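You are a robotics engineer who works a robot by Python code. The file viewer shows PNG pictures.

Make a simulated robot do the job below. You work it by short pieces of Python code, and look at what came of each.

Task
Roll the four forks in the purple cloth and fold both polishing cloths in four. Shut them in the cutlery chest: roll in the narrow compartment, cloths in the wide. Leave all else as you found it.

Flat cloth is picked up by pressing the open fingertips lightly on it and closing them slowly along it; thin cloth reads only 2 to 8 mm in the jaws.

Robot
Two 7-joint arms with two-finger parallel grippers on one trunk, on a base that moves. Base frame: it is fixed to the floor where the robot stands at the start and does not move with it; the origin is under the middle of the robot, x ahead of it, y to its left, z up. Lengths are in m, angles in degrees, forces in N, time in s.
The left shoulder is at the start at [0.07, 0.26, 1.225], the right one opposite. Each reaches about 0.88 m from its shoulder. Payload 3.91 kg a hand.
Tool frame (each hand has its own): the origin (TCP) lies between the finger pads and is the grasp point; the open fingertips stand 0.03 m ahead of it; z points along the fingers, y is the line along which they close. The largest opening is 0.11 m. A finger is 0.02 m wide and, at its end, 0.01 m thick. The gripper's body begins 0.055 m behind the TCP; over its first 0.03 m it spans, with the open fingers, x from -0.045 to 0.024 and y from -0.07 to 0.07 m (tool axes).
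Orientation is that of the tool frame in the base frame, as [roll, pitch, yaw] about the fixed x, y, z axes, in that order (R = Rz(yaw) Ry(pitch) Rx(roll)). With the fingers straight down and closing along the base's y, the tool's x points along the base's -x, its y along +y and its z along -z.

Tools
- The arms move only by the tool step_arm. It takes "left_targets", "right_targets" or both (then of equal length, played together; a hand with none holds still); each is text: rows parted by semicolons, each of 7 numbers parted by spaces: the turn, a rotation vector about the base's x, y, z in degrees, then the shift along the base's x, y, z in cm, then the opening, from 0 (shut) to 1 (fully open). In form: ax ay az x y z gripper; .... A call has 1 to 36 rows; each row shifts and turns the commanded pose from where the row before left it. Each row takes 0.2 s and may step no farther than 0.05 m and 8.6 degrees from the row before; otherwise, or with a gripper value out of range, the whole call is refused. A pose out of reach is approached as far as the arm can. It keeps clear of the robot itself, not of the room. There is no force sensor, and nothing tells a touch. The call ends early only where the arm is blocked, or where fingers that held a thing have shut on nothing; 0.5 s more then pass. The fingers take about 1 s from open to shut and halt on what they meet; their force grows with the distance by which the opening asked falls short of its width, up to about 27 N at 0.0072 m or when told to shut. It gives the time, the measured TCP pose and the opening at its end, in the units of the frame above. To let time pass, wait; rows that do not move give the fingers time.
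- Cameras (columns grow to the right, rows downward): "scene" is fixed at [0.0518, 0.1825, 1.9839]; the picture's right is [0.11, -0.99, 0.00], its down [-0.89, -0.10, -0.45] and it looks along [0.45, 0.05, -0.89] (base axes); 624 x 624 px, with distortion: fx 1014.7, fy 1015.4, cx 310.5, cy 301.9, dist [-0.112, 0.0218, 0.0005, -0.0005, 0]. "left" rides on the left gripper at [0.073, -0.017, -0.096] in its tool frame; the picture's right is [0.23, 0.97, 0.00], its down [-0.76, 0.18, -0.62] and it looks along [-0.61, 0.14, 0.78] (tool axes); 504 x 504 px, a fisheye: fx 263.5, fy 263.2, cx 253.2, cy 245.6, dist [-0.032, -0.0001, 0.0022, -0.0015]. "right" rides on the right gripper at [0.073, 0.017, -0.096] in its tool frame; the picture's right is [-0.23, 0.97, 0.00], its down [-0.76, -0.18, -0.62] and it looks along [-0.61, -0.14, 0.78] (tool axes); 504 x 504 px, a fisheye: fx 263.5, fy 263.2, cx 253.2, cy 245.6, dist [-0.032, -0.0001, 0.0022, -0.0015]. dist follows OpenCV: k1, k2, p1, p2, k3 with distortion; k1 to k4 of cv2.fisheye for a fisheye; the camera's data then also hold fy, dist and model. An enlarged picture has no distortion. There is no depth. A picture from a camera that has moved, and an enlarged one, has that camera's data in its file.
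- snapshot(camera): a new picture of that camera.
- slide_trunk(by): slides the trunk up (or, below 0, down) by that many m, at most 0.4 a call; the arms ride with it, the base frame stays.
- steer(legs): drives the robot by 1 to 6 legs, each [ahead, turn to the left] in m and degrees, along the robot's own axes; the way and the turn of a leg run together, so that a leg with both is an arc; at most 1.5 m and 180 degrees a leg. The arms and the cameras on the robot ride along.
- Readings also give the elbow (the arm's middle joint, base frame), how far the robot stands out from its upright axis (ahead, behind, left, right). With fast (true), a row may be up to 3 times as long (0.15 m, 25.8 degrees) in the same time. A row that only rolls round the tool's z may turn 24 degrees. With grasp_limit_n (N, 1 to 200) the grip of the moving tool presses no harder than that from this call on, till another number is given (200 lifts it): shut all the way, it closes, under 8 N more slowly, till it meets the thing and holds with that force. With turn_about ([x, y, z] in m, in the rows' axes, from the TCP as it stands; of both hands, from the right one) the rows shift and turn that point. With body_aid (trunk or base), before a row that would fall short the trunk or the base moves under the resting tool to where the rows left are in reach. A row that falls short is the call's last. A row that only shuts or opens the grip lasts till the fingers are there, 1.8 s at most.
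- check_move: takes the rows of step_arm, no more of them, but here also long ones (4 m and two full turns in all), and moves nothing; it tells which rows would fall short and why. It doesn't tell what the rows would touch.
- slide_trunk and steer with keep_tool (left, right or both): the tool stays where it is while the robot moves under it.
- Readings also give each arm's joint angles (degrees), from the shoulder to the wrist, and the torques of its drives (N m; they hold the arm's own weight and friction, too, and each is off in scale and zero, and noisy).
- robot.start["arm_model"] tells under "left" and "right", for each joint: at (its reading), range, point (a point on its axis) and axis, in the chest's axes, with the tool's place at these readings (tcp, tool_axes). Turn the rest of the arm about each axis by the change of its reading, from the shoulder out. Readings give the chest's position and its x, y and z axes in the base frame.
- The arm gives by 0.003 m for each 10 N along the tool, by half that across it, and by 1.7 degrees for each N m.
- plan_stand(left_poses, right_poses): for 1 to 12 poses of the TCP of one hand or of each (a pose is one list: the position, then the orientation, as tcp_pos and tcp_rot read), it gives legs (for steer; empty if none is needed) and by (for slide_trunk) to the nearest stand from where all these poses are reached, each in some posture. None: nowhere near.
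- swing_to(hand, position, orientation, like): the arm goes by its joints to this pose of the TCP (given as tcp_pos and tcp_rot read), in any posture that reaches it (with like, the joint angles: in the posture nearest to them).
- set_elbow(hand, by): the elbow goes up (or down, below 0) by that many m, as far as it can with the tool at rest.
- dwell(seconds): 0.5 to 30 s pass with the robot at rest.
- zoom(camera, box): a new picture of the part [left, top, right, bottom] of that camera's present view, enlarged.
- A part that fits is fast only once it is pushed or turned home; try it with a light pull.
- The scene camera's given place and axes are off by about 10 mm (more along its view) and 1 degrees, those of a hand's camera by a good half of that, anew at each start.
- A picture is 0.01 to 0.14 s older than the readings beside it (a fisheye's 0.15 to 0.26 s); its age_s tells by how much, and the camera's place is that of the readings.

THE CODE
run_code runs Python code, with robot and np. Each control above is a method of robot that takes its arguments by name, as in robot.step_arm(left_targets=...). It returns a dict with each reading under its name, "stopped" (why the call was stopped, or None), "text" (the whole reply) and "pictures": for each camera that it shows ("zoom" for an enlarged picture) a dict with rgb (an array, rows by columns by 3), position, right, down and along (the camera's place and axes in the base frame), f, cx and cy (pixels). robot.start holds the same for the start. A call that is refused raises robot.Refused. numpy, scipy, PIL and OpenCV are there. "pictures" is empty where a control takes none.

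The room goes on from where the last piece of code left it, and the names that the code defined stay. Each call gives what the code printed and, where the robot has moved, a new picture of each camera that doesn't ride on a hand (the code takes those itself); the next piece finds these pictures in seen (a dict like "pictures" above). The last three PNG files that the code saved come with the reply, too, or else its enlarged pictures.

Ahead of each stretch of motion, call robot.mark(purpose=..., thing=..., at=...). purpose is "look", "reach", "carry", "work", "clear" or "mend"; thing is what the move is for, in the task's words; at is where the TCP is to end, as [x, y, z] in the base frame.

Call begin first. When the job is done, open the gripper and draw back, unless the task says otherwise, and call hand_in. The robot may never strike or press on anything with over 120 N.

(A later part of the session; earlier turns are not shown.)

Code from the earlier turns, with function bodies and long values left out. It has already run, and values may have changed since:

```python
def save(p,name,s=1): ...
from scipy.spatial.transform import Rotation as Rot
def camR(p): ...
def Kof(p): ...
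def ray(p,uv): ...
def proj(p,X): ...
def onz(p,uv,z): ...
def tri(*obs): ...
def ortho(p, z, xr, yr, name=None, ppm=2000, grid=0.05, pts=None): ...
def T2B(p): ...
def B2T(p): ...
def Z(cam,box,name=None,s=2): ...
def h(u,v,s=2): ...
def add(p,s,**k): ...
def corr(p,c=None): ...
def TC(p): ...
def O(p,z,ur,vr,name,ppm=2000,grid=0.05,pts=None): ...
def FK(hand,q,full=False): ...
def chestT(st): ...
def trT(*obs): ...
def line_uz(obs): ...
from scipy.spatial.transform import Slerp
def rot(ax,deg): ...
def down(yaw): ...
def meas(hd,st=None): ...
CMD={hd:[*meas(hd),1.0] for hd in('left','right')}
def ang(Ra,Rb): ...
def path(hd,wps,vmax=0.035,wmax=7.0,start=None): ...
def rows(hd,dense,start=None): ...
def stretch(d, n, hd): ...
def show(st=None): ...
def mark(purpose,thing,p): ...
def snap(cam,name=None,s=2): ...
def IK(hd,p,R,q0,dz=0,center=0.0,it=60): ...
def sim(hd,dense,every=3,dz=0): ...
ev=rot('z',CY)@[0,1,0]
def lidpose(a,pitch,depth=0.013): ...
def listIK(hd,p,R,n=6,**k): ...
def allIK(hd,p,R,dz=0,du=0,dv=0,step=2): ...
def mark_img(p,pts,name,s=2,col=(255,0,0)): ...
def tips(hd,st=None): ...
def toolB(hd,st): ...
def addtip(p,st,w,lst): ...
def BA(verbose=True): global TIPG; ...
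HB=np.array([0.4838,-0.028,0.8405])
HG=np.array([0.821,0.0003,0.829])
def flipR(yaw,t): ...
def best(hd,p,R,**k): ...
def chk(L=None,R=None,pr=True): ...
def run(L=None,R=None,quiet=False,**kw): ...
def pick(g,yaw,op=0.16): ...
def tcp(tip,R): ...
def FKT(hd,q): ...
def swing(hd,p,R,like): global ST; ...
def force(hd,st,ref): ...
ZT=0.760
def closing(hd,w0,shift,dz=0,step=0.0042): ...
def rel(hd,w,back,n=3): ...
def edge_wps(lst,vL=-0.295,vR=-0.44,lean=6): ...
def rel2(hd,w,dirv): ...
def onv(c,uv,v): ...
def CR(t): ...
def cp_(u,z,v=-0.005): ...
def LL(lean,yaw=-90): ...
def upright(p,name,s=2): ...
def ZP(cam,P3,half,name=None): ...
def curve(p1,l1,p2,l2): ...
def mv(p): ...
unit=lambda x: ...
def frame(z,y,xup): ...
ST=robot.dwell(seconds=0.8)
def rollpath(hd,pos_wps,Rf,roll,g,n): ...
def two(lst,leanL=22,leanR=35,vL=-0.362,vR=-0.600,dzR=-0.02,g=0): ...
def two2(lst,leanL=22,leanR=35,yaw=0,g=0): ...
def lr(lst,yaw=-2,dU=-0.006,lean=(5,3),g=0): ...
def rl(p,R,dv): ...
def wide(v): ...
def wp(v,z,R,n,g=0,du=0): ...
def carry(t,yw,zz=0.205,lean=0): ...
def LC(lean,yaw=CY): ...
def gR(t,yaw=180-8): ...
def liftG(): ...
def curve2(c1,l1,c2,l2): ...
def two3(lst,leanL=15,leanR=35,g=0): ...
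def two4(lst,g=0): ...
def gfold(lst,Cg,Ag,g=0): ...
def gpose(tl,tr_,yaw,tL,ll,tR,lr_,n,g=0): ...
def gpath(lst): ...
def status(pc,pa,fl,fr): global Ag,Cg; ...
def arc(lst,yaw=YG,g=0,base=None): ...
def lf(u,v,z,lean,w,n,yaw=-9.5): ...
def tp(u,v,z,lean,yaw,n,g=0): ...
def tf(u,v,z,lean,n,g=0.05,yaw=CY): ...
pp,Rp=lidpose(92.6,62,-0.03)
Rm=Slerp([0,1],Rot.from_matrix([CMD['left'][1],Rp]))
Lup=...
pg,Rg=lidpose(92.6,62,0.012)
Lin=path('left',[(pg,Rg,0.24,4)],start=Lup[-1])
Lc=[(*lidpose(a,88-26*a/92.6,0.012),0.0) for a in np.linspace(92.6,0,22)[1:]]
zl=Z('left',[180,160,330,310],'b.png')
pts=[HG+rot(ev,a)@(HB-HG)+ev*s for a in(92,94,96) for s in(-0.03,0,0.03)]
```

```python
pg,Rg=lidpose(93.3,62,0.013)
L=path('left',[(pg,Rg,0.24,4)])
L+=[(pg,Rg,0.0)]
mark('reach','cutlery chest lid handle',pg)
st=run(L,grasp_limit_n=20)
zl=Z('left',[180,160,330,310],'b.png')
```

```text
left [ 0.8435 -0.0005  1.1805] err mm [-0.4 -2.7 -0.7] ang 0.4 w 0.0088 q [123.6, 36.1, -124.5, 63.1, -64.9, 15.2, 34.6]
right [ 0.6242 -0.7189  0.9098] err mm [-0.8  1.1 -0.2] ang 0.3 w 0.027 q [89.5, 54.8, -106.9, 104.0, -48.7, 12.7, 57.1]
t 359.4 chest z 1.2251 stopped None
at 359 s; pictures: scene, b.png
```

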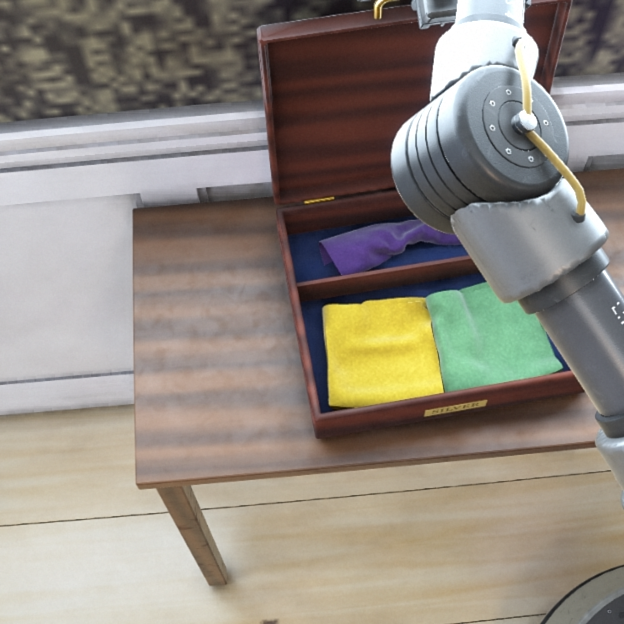

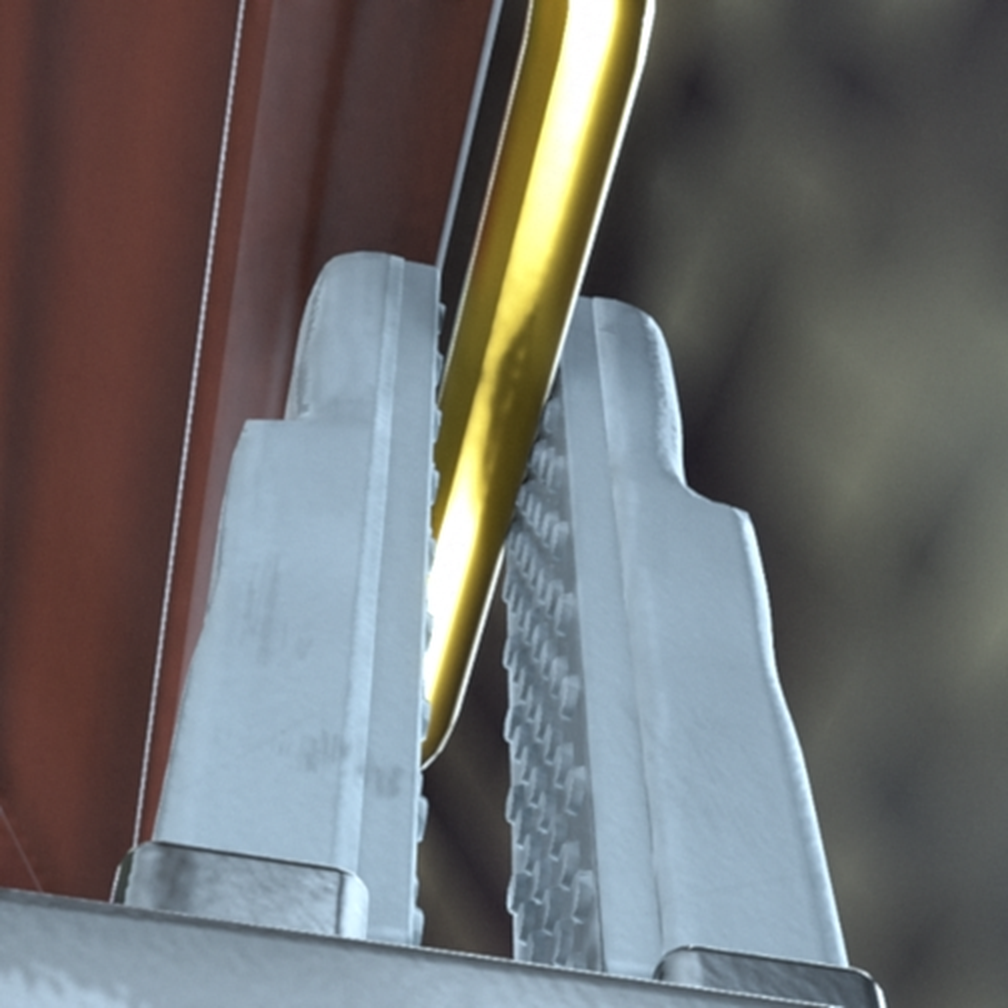

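```python
n=26;t=np.arange(1,n+1)/n
s=0.5-0.5*np.cos(np.pi*t)
A=93.3+(0.3-93.3)*s
Lc=[(*lidpose(a,88-26*a/93.3,0.013),0.0) for a in A]
print(max(np.linalg.norm(a[0]-b[0]) for a,b in zip(Lc,Lc[1:])))
mark('work','cutlery chest lid',Lc[-1][0])
ref=ST
st=run(Lc)
pl=snap('left','a.png')
zl=Z('left',[180,160,330,310],'b.png')
```

```text
0.03270709065418892
left [ 0.4836 -0.0307  0.8596] err mm [ 0.3 -2.7  0.3] ang 0.7 w 0.0088 q [96.0, 66.1, -124.1, 129.9, -64.5, -18.3, 65.8]
right [ 0.6244 -0.7189  0.9099] err mm [-0.6  1.1 -0.1] ang 0.3 w 0.027 q [89.8, 54.8, -106.8, 104.1, -48.9, 12.8, 57.3]
t 365.1 chest z 1.2229 stopped None
at 365 s; pictures: scene, a.png, b.png
```

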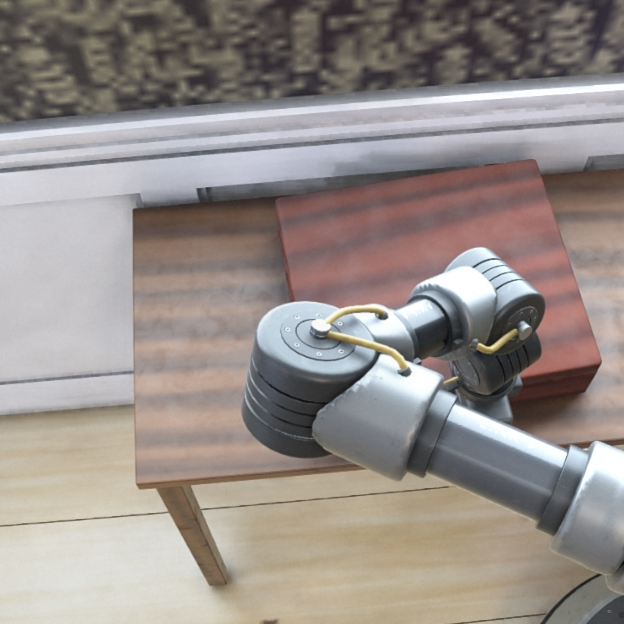

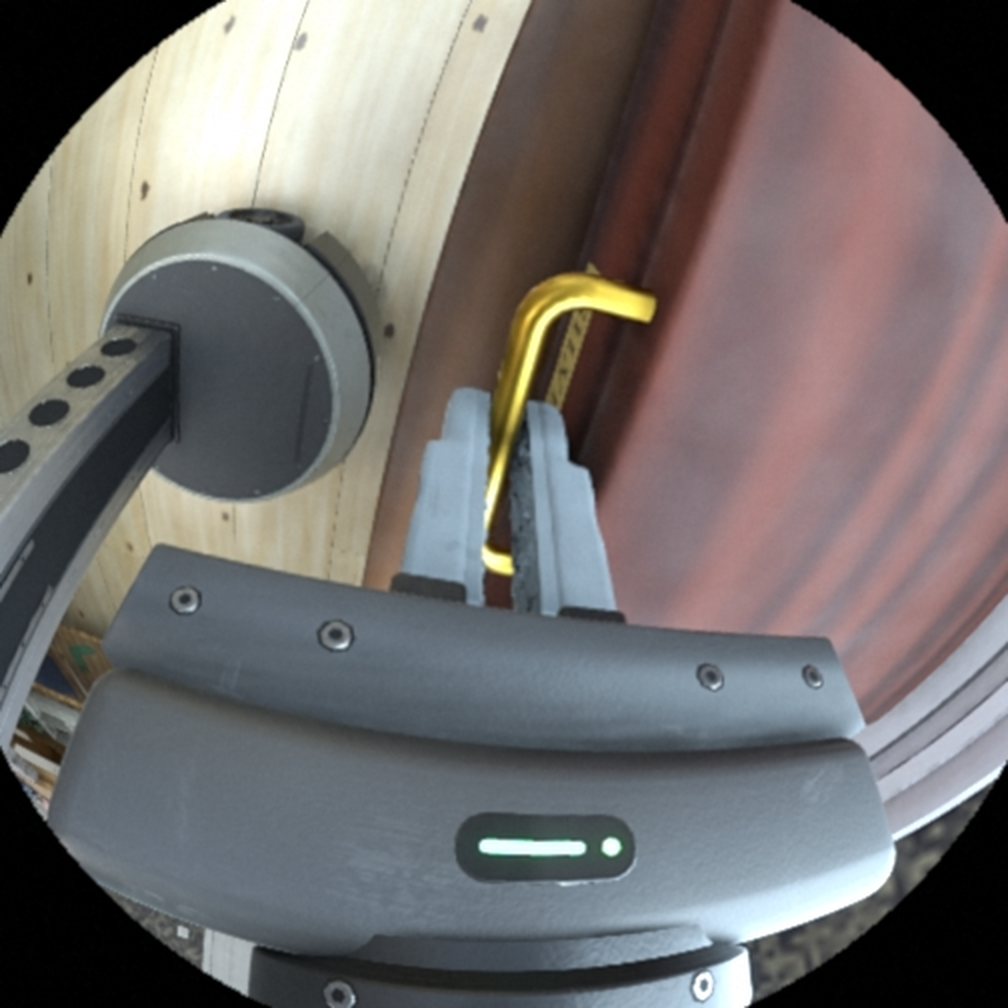

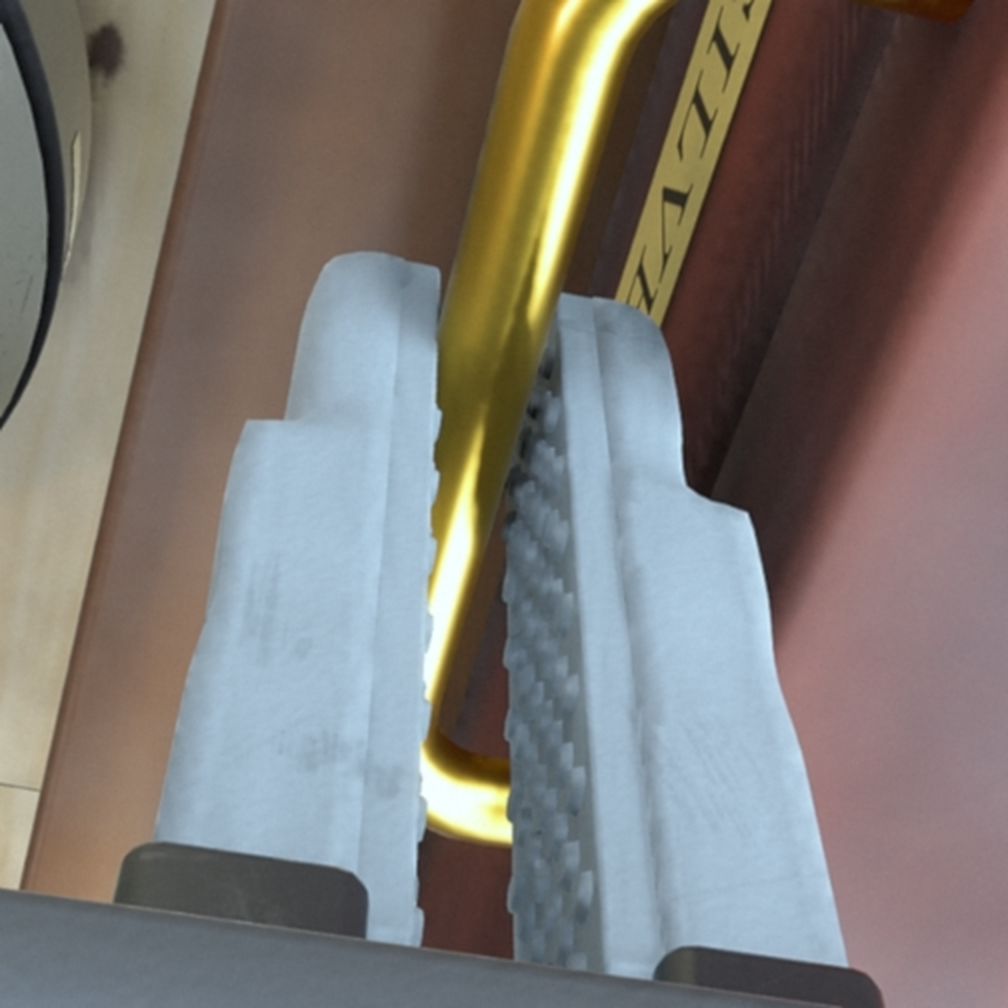

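```python
p,R,_=CMD['left']
p1=p+[0,0,-0.0015]; p2=p1+[-0.002,0,0]
L=[(p1,R,0.0),(p2,R,0.15),(p2,R,0.15)]
L+=path('left',[(p2+[-0.001,0,0.045],R,0.15,3),([0.455,0.0,0.96],R,0.6,3),([0.42,0.05,1.0],R,1.0,4)],start=L[-1])
pr_,Rr_,g_=CMD['right']
Rt=path('right',[(pr_,Rr_,g_,3),([0.47,-0.72,1.0],Rr_,1.0,len(L)-3)])
print(len(L),len(Rt),chk(L,Rt,True))
mark('clear','cutlery chest lid',L[-1][0])
st=run(L,Rt)
pl=snap('left','a.png'); pr=snap('right','b.png')
zs=Z('scene',[260,130,620,460],'c.png')
```

```text
left hand would fall short: row 12, 13 (row 12: joint 3, 4, 5 at its end (1 is at the shoulder); short by 0.02 m and 0.0 degrees; another posture of the arm reaches the last pose; with body_aid the robot looks for a place from which the rows are in reach)
13 13 False
left hand would fall short: row 12, 13 (row 12: joint 3, 4, 5 at its end (1 is at the shoulder); short by 0.02 m and 0.0 degrees; another posture of the arm reaches the last pose; with body_aid the robot looks for a place from which the rows are in reach)
Traceback (most recent call last):
  File "code186", line 9, in <module>
    st=run(L,Rt)
  File "code28", line 13, in run
    if not chk(L,R,False): raise RuntimeError('not in reach; nothing moved')
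                           ^^^^^^^^^^^^^^^^^^^^^^^^^^^^^^^^^^^^^^^^^^^^^^^^^
RuntimeError: not in reach; nothing moved
at 365 s; pictures: scene
```

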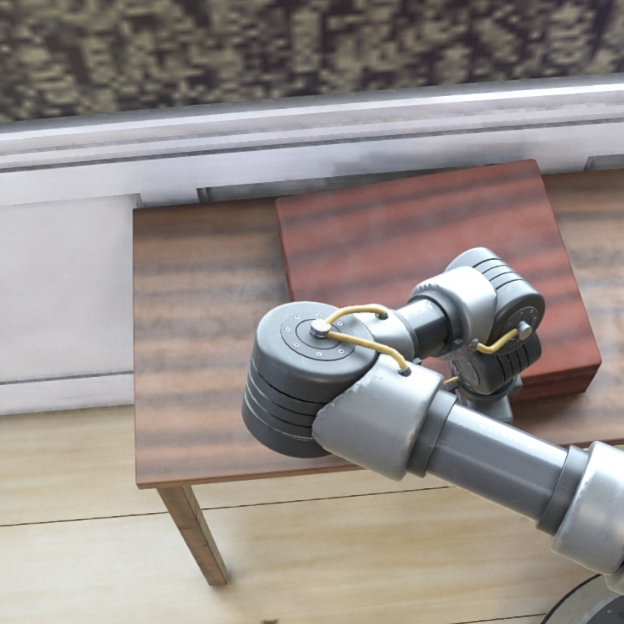

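```python
L0=[(p1,R,0.0),(p2,R,0.15),(p2,R,0.15)]
ok=False
for end in ([0.44,0.14,1.0],[0.45,0.14,0.99],[0.46,0.12,0.99],[0.47,0.10,0.98]):
    L=L0+path('left',[(p2+[-0.001,0,0.045],R,0.15,3),([0.47,0.02,0.96],R,0.6,3),(end,R,1.0,5)],start=L0[-1])
    Rt=path('right',[(pr_,Rr_,g_,3),([0.47,-0.72,1.0],Rr_,1.0,len(L)-3)])
    if chk(L,Rt,False): ok=True;break
print(end,ok)
if ok:
    mark('clear','cutlery chest lid',L[-1][0])
    st=run(L,Rt)
    pl=snap('left','a.png'); pr=snap('right','b.png')
    zs=Z('scene',[260,130,620,460],'c.png')
```

```text
left hand would fall short: row 11, 12, 13, 14 (row 11: joint 3, 5 at its end (1 is at the shoulder); short by 0.015 m and 0.0 degrees; another posture of the arm reaches the last pose; with body_aid the robot looks for a place from which the rows are in reach)
left hand would fall short: row 11, 12, 13, 14 (row 11: joint 3, 5 at its end (1 is at the shoulder); short by 0.009 m and 0.0 degrees; another posture of the arm reaches the last pose; with body_aid the robot looks for a place from which the rows are in reach)
left hand would fall short: row 12, 13, 14 (row 12: joint 3, 5 at its end (1 is at the shoulder); short by 0.026 m and 0.0 degrees; another posture of the arm reaches the last pose; with body_aid the robot looks for a place from which the rows are in reach)
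left hand would fall short: row 13, 14 (row 13: joint 3, 5 at its end (1 is at the shoulder); short by 0.016 m and 0.0 degrees; another posture of the arm reaches the last pose; with body_aid the robot looks for a place from which the rows are in reach)
[0.47, 0.1, 0.98] False
at 365 s; pictures: scene
```

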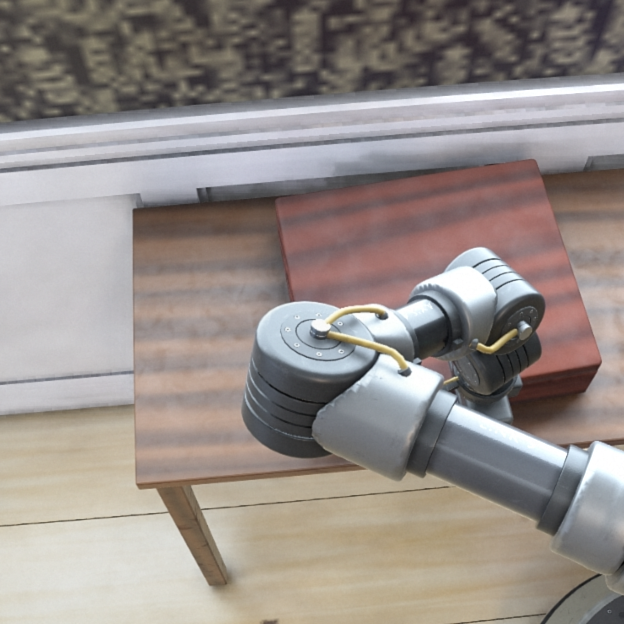

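```python
ok=False
for end,Re in (([0.47,-0.05,1.02],R),([0.48,-0.04,1.02],R),([0.48,-0.04,1.02],rot('u',-15)@R),([0.485,-0.04,0.99],R)):
    L=L0+path('left',[(p2+[-0.001,0,0.045],R,0.15,3),(end,Re,1.0,7)],start=L0[-1])
    Rt=path('right',[(pr_,Rr_,g_,3),([0.47,-0.72,1.0],Rr_,1.0,len(L)-3)])
    if chk(L,Rt,False): ok=True;break
print(end,ok)
if ok:
    mark('clear','cutlery chest lid',L[-1][0])
    st=run(L,Rt)
    pl=snap('left','a.png'); pr=snap('right','b.png')
    zs=Z('scene',[260,130,620,460],'c.png')
```

```text
left hand would fall short: row 12 (row 12: joint 3, 4 at its end (1 is at the shoulder); short by 0.004 m and 0.0 degrees; another posture of the arm reaches the last pose; with body_aid the robot looks for a place from which the rows are in reach)
[0.48, -0.04, 1.02] True
left [ 0.4788 -0.0427  1.0187] err mm [-1.2 -2.7 -1.3] ang 0.2 w 0.11 q [127.6, 65.6, -123.2, 142.5, -79.2, 8.3, 79.6]
right [ 0.4694 -0.7189  1.    ] err mm [-0.6  1.1  0. ] ang 0.3 w 0.1098 q [101.2, 73.3, -102.0, 140.7, -58.0, 9.2, 76.2]
t 368.2 chest z 1.225 stopped None
at 368 s; pictures: scene, a.png, b.png, c.png
```

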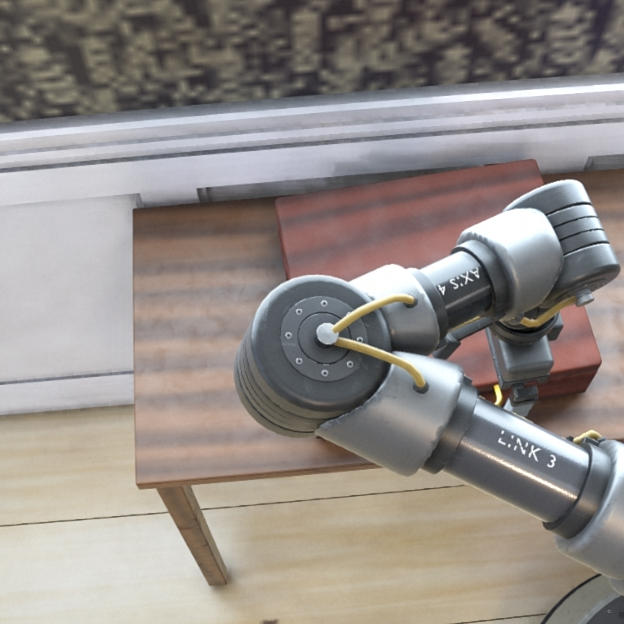

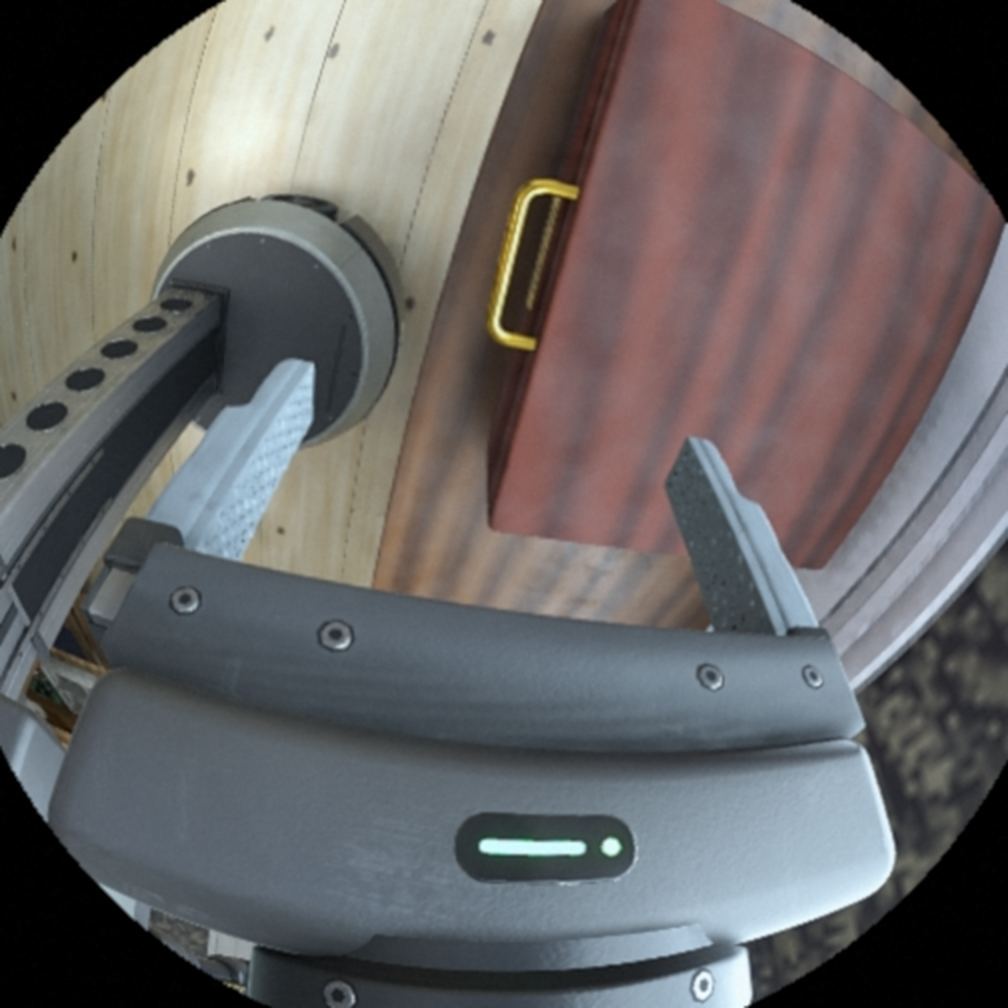

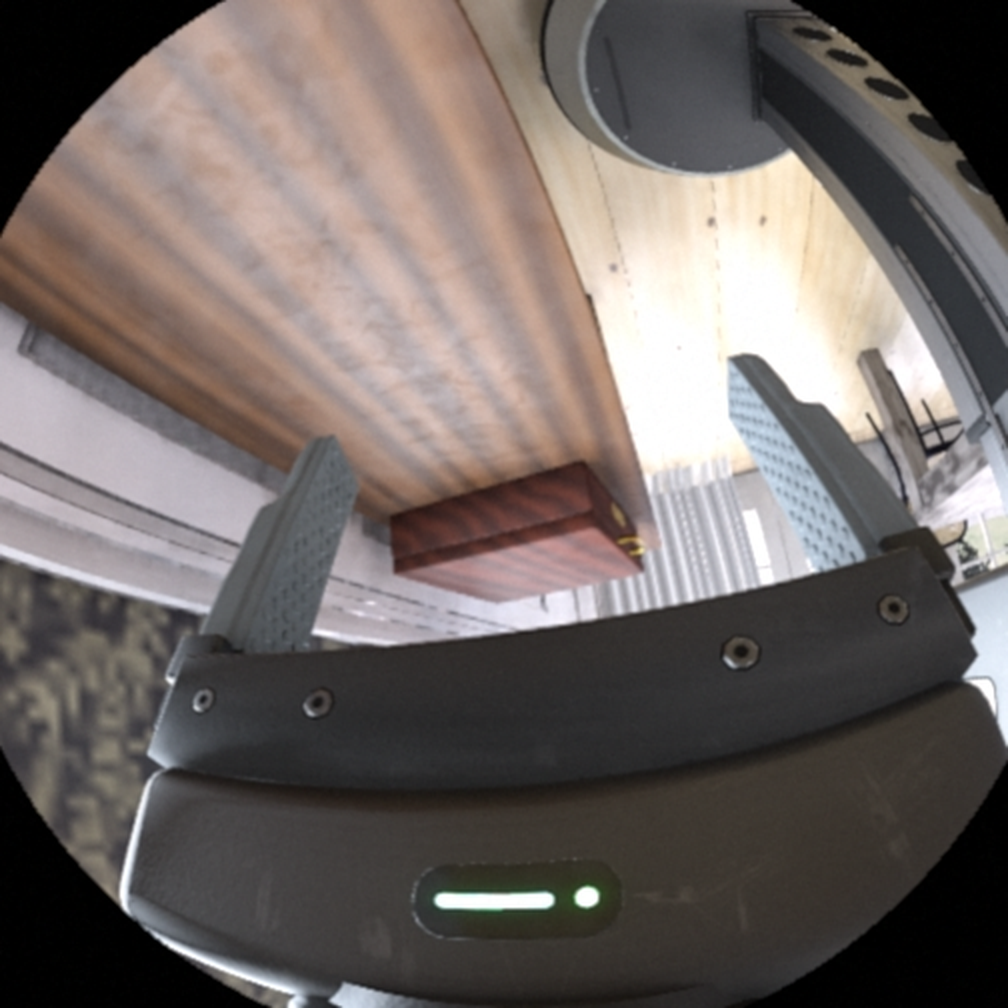

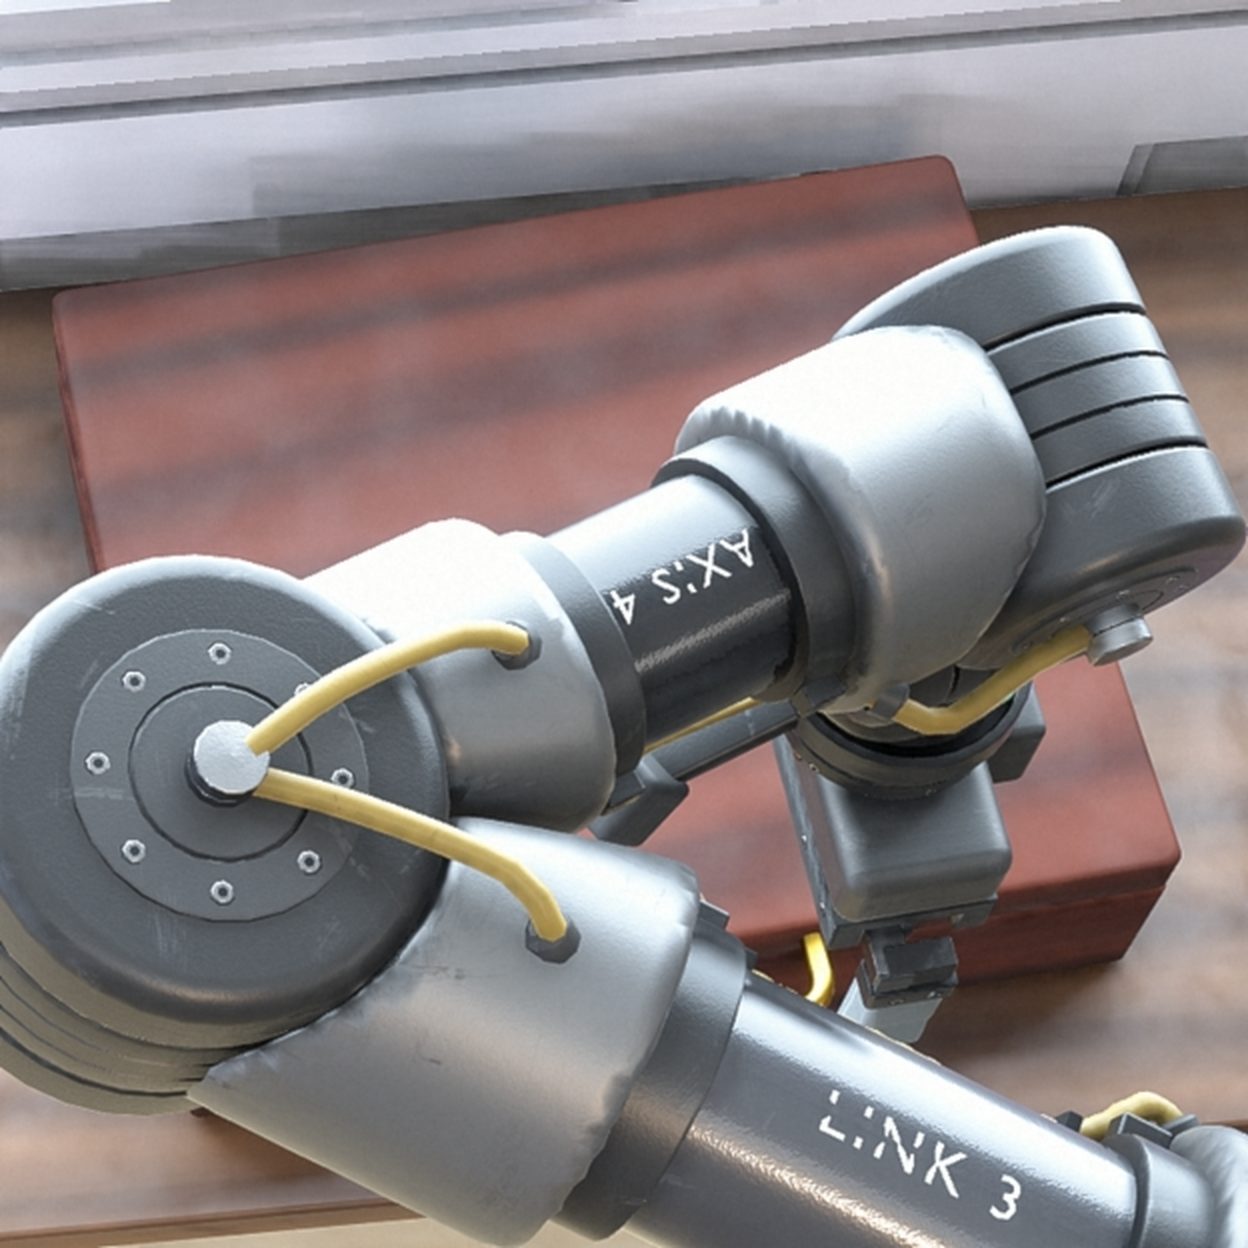

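```python
zr=Z('right',[190,200,330,320],'a.png')
for nm,q in (('FR bottom',(585,461)),('BR bottom',(389,515))):
    print(nm,np.round(onz(TC(pr),h(*q),ZT),3))
```

```text
FR bottom [ 0.524 -0.206  0.76 ]
BR bottom [ 0.83  -0.186  0.76 ]
at 368 s; pictures: a.png
```

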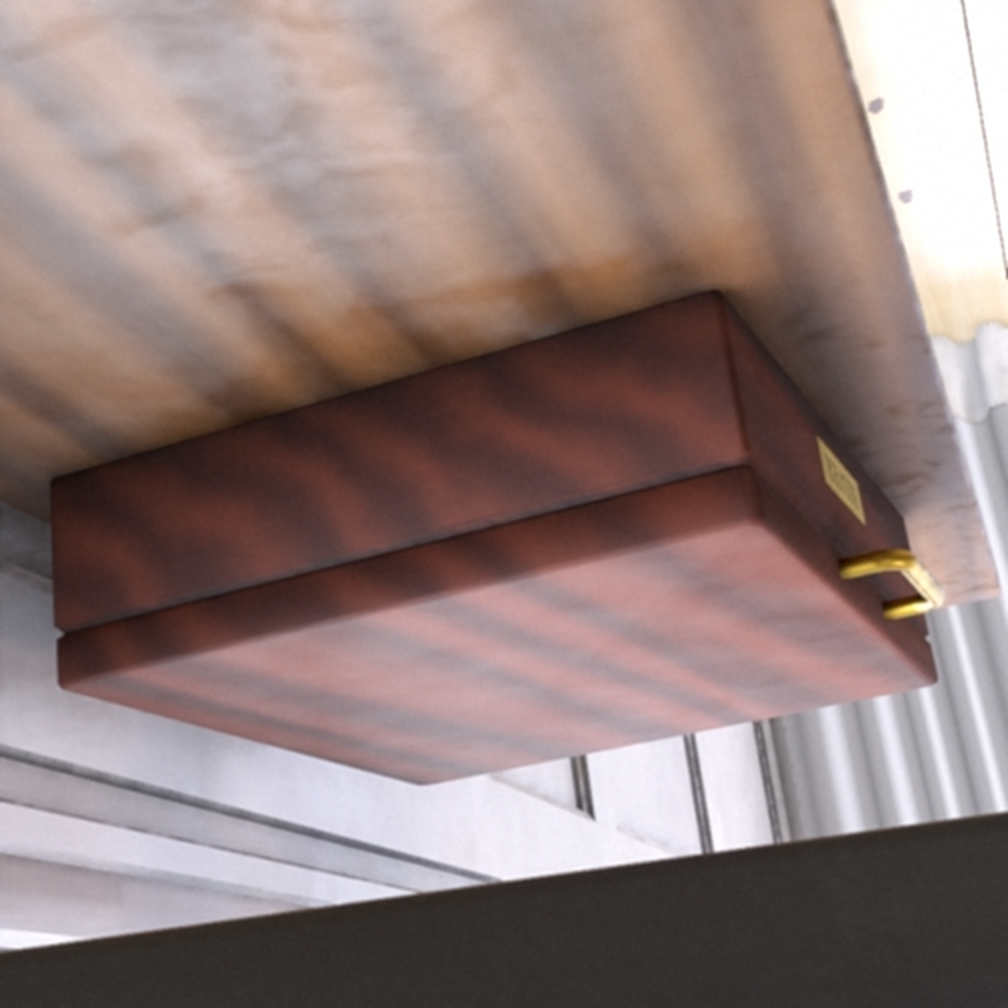

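Request:
hand_in()

```text
Handed in.
```

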